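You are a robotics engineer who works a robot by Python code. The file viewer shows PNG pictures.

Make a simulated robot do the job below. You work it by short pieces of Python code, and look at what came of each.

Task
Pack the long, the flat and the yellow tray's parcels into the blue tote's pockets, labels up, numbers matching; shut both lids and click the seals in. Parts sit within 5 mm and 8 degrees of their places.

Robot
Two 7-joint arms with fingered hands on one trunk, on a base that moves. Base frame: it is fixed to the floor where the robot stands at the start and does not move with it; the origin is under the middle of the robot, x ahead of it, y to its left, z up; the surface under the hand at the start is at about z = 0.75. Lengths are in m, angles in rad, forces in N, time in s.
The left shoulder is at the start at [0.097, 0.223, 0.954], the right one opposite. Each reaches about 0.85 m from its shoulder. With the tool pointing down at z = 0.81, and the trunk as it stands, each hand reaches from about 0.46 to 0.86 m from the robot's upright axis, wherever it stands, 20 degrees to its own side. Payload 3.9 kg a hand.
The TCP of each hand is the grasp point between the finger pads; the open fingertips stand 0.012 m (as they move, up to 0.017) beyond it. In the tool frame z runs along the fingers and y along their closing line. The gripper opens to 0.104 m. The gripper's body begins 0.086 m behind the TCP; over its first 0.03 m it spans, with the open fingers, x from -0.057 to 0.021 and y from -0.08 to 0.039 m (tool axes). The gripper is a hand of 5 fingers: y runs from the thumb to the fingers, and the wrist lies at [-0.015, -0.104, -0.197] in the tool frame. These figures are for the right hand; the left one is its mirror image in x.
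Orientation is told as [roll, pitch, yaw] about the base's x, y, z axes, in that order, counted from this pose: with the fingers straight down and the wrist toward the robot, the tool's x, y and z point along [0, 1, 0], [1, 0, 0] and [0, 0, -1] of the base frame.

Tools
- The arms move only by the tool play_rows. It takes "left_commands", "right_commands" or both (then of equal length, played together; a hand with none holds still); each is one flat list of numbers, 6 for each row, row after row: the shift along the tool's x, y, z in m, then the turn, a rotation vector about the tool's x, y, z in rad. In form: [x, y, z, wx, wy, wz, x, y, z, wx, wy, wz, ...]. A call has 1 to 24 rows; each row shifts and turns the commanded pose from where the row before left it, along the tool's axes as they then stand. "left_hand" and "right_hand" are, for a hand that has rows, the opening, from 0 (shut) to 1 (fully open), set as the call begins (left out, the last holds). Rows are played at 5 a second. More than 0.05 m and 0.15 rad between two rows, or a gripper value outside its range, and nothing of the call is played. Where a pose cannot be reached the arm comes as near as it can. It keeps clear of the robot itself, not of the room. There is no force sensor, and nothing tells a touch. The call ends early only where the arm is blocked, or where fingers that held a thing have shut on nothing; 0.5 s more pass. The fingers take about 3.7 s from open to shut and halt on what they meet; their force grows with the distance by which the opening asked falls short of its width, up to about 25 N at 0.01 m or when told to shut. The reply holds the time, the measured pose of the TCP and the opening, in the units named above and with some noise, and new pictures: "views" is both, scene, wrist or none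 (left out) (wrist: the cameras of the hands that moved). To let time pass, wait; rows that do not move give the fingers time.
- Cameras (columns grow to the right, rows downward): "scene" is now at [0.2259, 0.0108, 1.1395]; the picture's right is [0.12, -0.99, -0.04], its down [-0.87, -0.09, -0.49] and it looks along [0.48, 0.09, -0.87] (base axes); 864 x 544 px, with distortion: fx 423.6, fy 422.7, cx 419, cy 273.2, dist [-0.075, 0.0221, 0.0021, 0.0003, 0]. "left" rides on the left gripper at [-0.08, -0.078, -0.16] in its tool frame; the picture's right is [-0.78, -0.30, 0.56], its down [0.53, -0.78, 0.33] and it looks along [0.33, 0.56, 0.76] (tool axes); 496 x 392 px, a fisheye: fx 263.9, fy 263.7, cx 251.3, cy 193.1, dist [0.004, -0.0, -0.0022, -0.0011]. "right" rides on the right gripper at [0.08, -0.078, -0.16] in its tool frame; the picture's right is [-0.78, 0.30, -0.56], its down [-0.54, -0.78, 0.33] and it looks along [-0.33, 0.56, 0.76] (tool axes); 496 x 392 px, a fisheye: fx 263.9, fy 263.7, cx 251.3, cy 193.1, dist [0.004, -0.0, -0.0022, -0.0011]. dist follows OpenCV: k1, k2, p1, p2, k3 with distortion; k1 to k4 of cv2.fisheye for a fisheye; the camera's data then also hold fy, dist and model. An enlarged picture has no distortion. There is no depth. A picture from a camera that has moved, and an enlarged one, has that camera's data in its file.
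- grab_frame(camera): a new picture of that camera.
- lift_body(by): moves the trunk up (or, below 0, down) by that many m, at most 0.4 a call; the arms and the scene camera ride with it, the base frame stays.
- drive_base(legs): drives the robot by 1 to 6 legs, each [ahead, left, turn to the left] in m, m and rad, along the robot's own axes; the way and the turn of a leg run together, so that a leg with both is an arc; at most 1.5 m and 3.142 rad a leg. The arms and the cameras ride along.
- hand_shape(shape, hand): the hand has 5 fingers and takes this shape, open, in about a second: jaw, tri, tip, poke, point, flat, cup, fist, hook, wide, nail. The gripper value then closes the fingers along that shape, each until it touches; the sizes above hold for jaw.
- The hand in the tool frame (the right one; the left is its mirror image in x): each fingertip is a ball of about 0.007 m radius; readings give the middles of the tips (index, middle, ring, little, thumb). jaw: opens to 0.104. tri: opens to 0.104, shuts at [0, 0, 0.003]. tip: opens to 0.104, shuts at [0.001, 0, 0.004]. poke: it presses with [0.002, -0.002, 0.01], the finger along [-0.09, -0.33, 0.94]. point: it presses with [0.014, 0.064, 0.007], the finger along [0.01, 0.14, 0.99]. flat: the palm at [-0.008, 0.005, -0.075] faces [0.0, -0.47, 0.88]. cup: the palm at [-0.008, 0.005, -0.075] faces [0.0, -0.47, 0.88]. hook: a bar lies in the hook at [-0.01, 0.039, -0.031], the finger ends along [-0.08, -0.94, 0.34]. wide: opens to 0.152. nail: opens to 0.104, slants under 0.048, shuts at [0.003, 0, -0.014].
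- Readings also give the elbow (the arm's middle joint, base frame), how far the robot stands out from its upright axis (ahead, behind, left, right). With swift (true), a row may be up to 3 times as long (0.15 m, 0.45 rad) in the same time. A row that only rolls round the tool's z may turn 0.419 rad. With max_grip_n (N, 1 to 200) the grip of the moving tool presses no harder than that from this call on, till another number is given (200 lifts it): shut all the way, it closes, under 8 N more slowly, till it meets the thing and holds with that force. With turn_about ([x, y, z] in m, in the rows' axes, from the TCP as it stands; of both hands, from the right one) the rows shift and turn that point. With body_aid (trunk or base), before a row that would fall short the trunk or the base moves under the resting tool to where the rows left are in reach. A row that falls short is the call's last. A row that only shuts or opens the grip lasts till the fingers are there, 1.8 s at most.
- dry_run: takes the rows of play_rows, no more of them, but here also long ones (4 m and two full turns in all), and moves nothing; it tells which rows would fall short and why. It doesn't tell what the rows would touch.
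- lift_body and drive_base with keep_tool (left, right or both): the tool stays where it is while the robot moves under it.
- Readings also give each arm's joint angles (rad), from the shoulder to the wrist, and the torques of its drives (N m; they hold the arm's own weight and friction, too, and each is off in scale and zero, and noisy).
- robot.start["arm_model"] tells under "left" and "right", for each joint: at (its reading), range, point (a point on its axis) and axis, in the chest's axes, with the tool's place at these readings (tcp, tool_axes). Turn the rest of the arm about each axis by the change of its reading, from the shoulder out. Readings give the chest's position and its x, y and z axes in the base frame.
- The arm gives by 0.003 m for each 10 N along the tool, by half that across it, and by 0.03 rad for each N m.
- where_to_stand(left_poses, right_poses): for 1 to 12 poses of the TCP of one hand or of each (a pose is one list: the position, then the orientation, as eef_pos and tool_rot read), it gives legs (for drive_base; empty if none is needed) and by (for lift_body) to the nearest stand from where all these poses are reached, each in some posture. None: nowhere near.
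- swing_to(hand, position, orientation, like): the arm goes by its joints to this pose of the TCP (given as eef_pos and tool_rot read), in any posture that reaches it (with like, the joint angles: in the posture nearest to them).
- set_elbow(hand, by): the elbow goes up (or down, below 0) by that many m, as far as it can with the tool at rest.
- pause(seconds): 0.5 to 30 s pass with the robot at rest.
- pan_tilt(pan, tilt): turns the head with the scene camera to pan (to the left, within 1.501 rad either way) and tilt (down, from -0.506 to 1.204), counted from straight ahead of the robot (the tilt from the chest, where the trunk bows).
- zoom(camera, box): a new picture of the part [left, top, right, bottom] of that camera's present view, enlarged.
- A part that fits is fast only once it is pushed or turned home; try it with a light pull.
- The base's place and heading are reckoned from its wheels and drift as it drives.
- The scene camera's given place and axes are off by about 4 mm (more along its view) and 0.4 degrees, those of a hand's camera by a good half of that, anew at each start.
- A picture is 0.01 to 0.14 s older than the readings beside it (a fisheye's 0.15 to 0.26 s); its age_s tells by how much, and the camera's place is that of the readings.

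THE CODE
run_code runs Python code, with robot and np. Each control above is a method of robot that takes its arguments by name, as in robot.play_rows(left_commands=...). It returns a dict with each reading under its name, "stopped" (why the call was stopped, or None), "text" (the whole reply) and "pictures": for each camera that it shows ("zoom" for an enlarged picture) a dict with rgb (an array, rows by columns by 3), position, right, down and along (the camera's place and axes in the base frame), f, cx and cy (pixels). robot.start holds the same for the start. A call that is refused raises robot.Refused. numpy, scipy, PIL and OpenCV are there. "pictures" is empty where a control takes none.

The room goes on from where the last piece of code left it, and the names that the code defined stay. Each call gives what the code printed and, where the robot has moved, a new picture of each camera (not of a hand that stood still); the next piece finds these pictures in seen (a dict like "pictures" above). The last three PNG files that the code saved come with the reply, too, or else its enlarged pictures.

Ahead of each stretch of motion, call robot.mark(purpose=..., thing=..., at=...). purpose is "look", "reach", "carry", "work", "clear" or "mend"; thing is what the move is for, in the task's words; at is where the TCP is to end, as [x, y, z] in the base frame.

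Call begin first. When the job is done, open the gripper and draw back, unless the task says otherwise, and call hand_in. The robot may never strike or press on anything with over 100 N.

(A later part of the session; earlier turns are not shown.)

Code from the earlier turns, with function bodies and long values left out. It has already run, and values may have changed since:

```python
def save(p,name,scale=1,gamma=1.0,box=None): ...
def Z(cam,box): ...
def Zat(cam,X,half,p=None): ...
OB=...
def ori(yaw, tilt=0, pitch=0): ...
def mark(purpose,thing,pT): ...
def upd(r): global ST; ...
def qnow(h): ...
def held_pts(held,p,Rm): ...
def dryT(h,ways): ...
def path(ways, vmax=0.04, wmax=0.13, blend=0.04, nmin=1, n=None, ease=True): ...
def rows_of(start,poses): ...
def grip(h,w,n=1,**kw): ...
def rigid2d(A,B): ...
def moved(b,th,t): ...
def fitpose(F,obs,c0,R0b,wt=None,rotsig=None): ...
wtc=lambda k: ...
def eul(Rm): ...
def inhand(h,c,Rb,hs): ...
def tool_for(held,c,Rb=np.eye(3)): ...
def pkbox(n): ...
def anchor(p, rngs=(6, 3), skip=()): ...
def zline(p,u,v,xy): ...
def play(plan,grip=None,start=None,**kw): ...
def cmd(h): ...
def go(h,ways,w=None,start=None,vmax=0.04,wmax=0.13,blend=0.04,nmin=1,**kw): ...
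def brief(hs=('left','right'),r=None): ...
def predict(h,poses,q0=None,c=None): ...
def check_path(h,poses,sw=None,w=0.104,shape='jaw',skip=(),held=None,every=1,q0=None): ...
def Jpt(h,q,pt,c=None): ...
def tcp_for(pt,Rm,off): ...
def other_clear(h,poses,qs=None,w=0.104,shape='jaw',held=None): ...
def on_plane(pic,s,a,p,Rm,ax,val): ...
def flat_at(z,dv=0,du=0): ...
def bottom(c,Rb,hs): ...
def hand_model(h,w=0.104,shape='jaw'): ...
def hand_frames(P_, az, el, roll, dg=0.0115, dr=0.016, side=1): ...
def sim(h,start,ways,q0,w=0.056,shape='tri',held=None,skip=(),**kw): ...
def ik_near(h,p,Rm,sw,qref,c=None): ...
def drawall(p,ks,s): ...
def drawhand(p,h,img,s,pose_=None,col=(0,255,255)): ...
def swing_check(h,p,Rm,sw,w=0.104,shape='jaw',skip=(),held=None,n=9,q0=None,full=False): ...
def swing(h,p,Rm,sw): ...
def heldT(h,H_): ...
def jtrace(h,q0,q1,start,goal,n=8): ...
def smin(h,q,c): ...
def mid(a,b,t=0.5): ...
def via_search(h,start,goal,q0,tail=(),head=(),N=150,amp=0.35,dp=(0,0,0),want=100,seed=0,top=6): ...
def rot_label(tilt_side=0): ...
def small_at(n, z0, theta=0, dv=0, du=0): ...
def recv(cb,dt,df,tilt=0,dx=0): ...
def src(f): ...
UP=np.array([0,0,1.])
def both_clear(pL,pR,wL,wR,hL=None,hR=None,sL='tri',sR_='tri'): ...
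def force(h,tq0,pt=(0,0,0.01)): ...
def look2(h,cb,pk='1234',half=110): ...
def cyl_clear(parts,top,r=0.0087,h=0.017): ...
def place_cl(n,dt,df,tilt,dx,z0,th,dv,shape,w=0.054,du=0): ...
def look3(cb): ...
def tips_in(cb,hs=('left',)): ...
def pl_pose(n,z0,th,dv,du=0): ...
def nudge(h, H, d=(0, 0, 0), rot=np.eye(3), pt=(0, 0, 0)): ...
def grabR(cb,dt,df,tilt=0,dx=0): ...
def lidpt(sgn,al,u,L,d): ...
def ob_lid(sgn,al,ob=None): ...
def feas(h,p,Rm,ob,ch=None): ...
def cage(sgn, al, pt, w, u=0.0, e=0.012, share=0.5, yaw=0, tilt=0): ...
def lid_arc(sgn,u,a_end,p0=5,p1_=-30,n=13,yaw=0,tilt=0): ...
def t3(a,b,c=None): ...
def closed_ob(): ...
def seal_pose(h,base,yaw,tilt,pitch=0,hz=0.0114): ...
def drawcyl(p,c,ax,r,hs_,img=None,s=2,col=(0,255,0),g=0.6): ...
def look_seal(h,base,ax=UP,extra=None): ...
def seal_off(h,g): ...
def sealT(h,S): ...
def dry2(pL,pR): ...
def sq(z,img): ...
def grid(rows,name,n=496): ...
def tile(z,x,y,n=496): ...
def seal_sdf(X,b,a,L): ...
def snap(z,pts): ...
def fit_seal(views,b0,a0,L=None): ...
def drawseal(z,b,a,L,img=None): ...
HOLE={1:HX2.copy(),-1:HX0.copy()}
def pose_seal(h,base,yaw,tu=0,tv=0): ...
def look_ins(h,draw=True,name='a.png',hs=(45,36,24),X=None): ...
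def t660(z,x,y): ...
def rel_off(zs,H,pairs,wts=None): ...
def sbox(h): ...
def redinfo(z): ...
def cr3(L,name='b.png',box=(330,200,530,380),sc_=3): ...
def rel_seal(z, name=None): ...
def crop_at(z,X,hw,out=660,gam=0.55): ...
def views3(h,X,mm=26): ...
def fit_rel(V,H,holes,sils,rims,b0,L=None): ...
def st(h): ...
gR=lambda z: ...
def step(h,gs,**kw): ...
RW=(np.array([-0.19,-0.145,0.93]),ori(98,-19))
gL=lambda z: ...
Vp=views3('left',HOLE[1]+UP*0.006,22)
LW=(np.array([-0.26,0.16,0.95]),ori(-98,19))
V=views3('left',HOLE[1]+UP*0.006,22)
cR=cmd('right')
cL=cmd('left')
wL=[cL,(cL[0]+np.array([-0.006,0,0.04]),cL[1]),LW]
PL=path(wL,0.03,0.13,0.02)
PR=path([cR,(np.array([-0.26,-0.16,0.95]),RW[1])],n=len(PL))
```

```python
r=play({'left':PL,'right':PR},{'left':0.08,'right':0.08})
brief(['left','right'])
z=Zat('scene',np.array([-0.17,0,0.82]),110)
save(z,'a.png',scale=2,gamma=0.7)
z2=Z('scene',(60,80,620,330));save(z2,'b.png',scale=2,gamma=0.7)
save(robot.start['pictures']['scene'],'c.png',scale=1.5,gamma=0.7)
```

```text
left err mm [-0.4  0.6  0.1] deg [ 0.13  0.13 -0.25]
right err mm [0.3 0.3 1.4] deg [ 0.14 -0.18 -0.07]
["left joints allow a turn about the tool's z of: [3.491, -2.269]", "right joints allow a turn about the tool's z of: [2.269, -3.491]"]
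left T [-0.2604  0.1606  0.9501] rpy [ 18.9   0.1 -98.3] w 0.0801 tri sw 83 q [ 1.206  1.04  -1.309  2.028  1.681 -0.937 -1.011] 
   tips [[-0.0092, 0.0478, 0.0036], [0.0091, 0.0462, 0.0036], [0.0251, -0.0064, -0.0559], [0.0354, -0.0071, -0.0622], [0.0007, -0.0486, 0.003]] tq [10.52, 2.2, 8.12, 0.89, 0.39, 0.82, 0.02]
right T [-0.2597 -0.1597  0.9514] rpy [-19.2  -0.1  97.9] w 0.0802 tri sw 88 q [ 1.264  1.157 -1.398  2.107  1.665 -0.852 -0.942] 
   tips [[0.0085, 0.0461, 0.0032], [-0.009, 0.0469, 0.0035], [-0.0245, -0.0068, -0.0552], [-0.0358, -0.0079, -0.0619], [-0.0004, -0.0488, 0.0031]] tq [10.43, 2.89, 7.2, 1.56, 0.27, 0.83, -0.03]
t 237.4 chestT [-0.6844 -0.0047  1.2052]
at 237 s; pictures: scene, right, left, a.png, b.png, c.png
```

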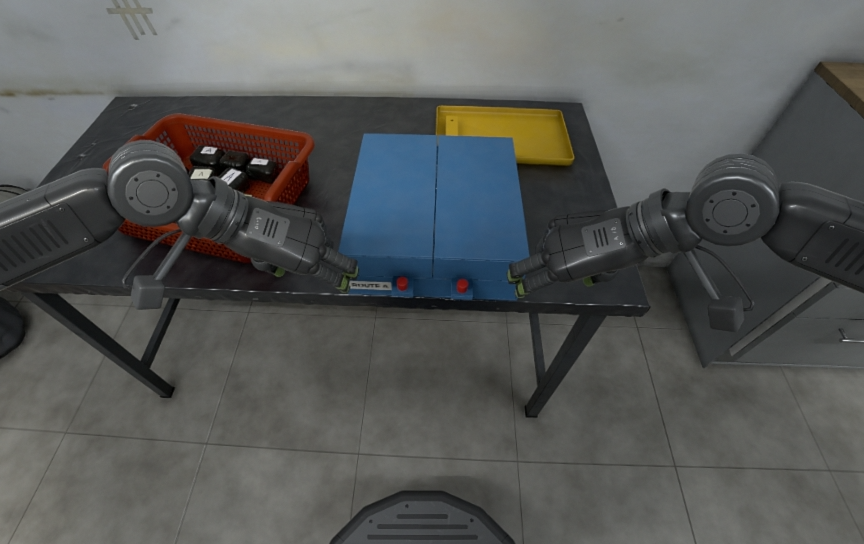

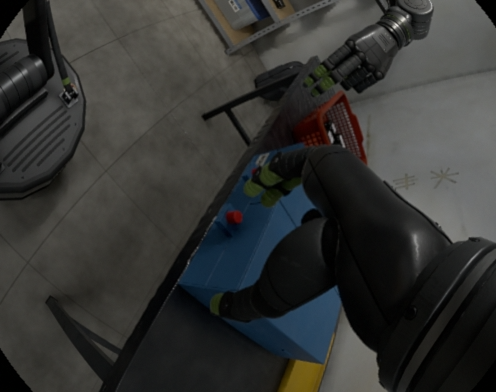

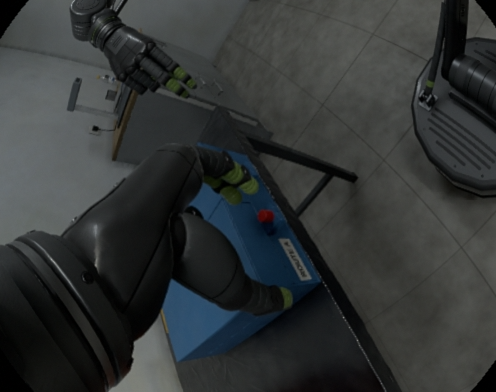

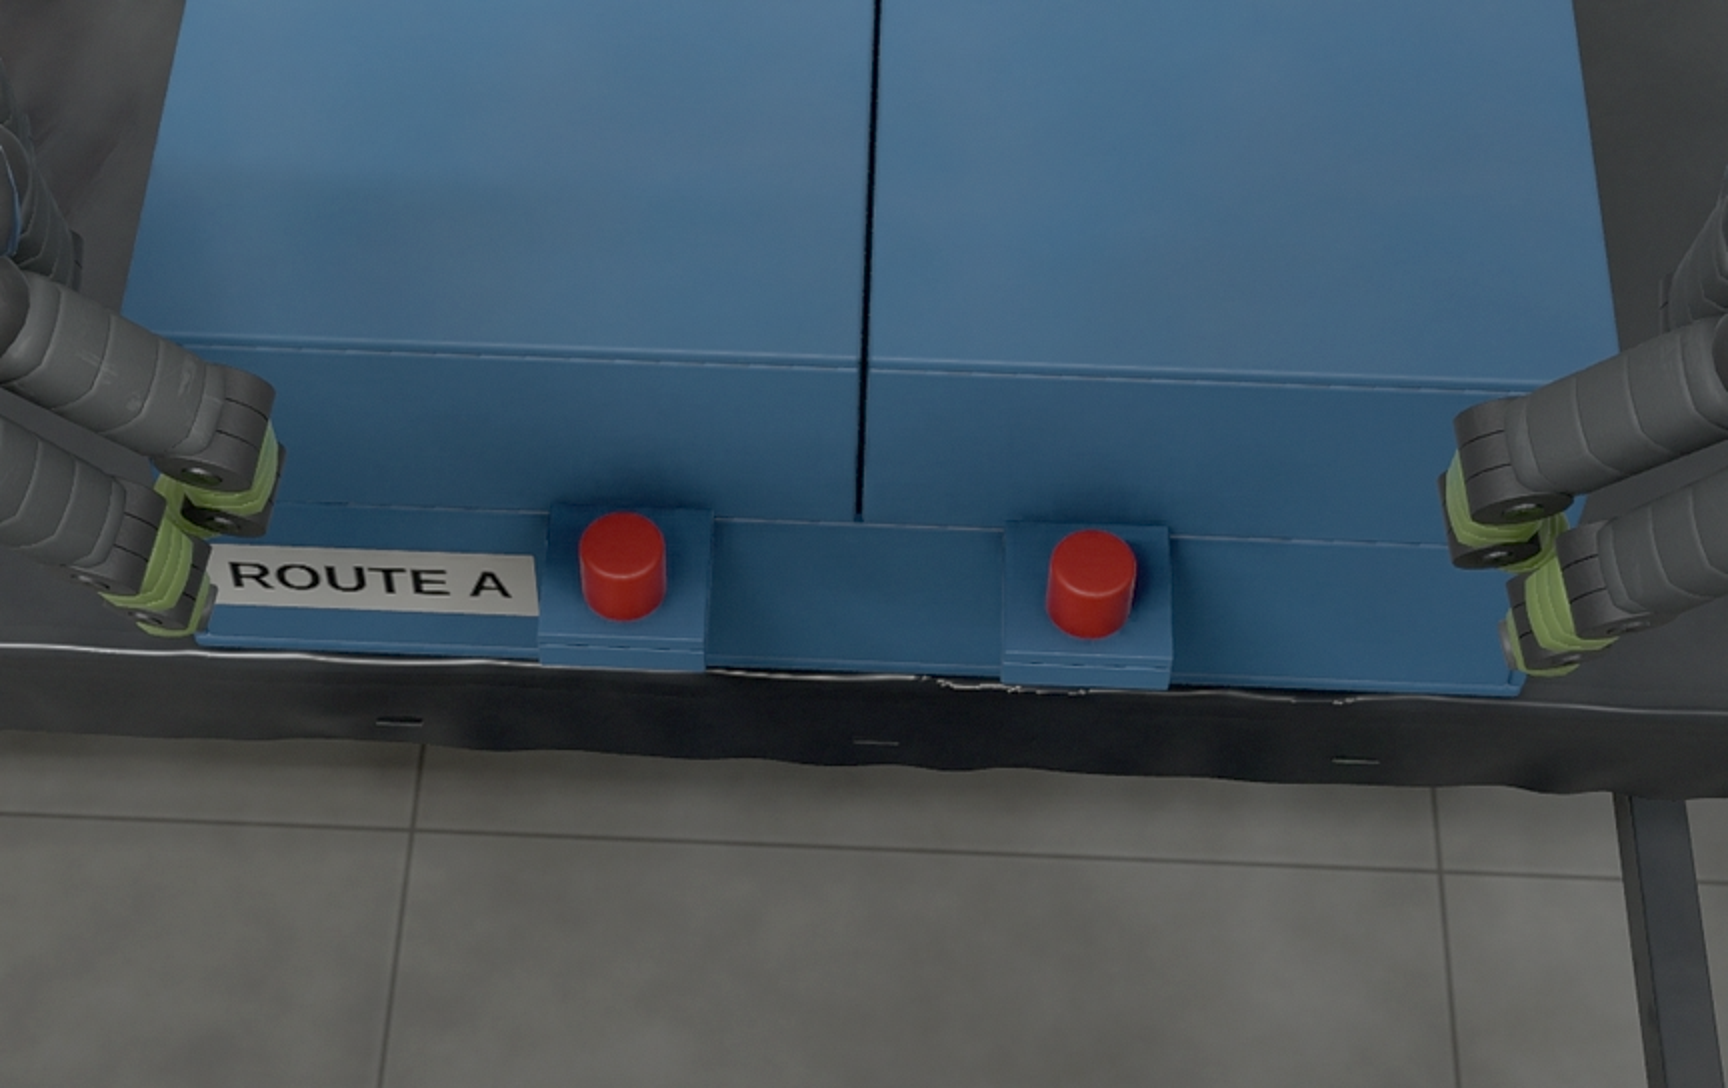

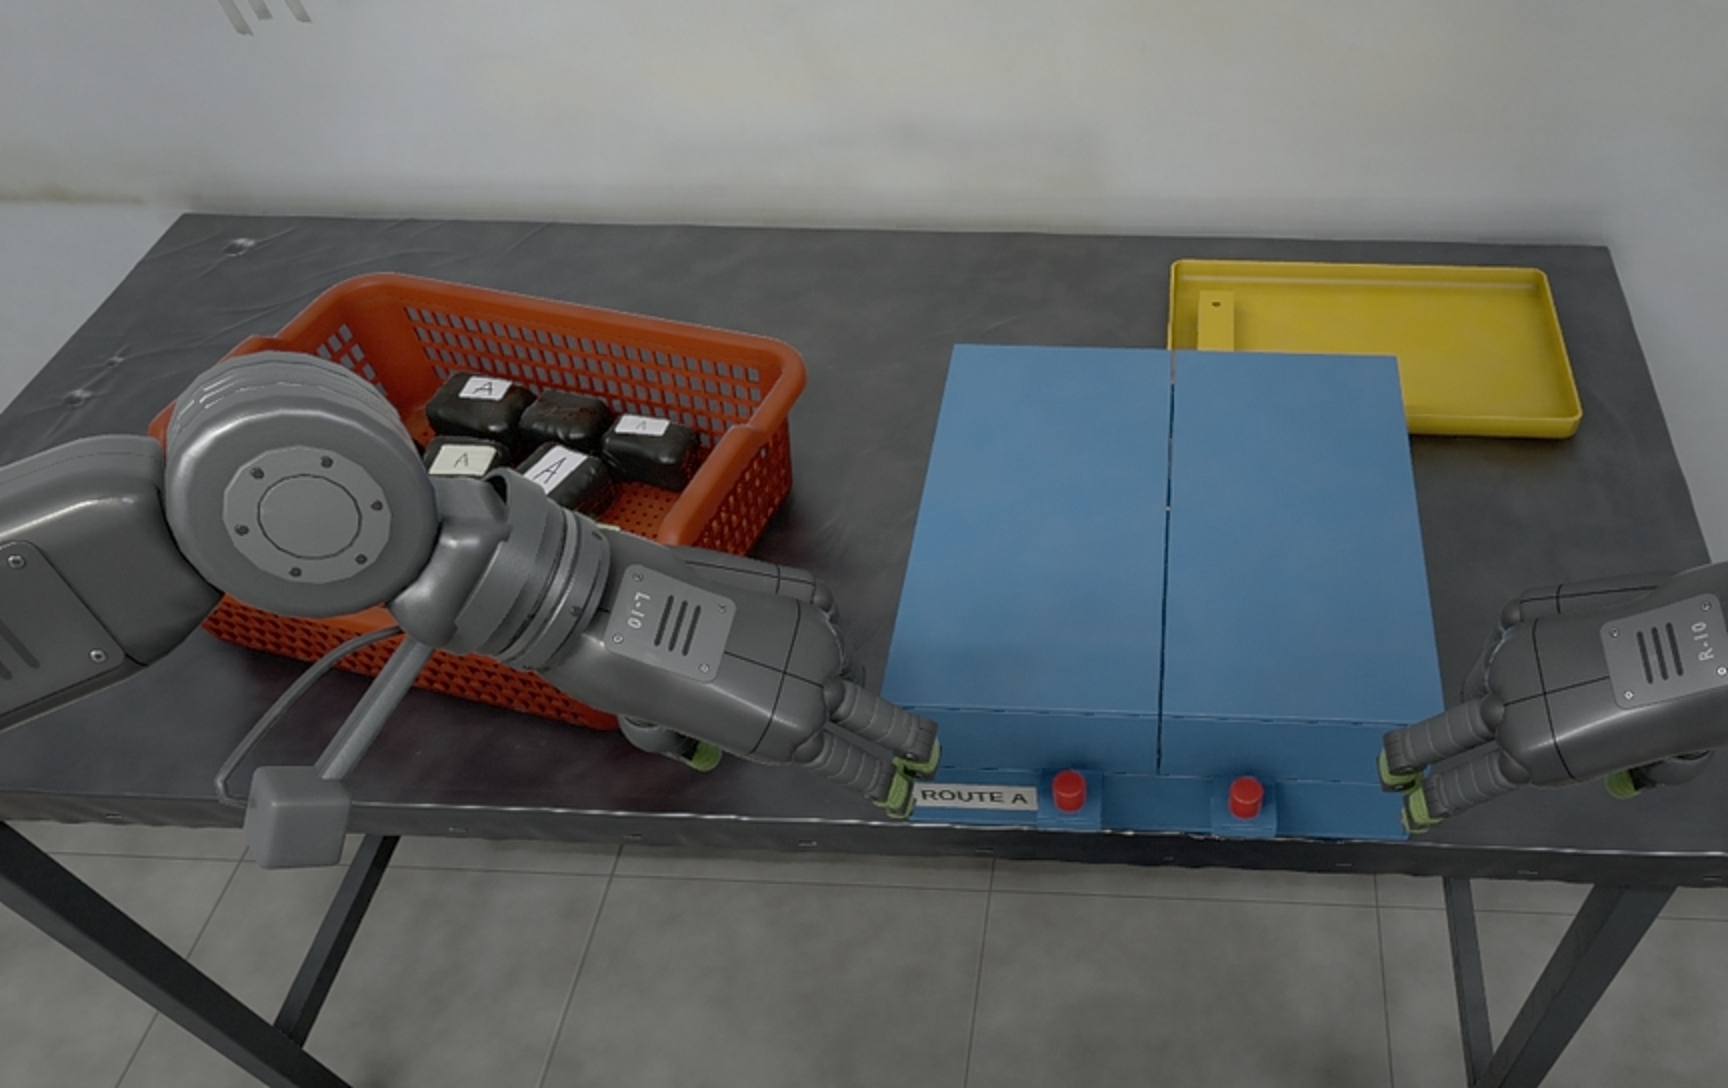

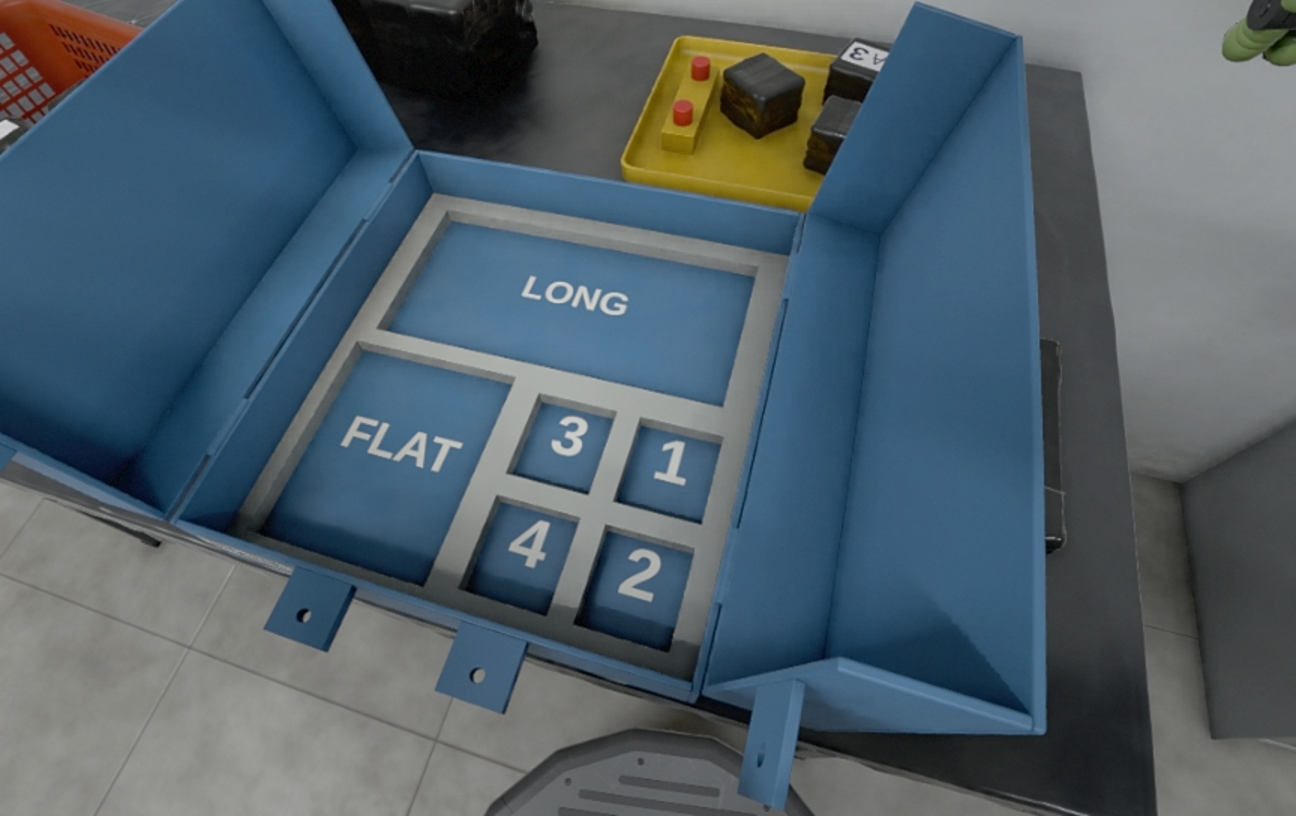

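Request:
hand_in()

```text
Handed in.
```

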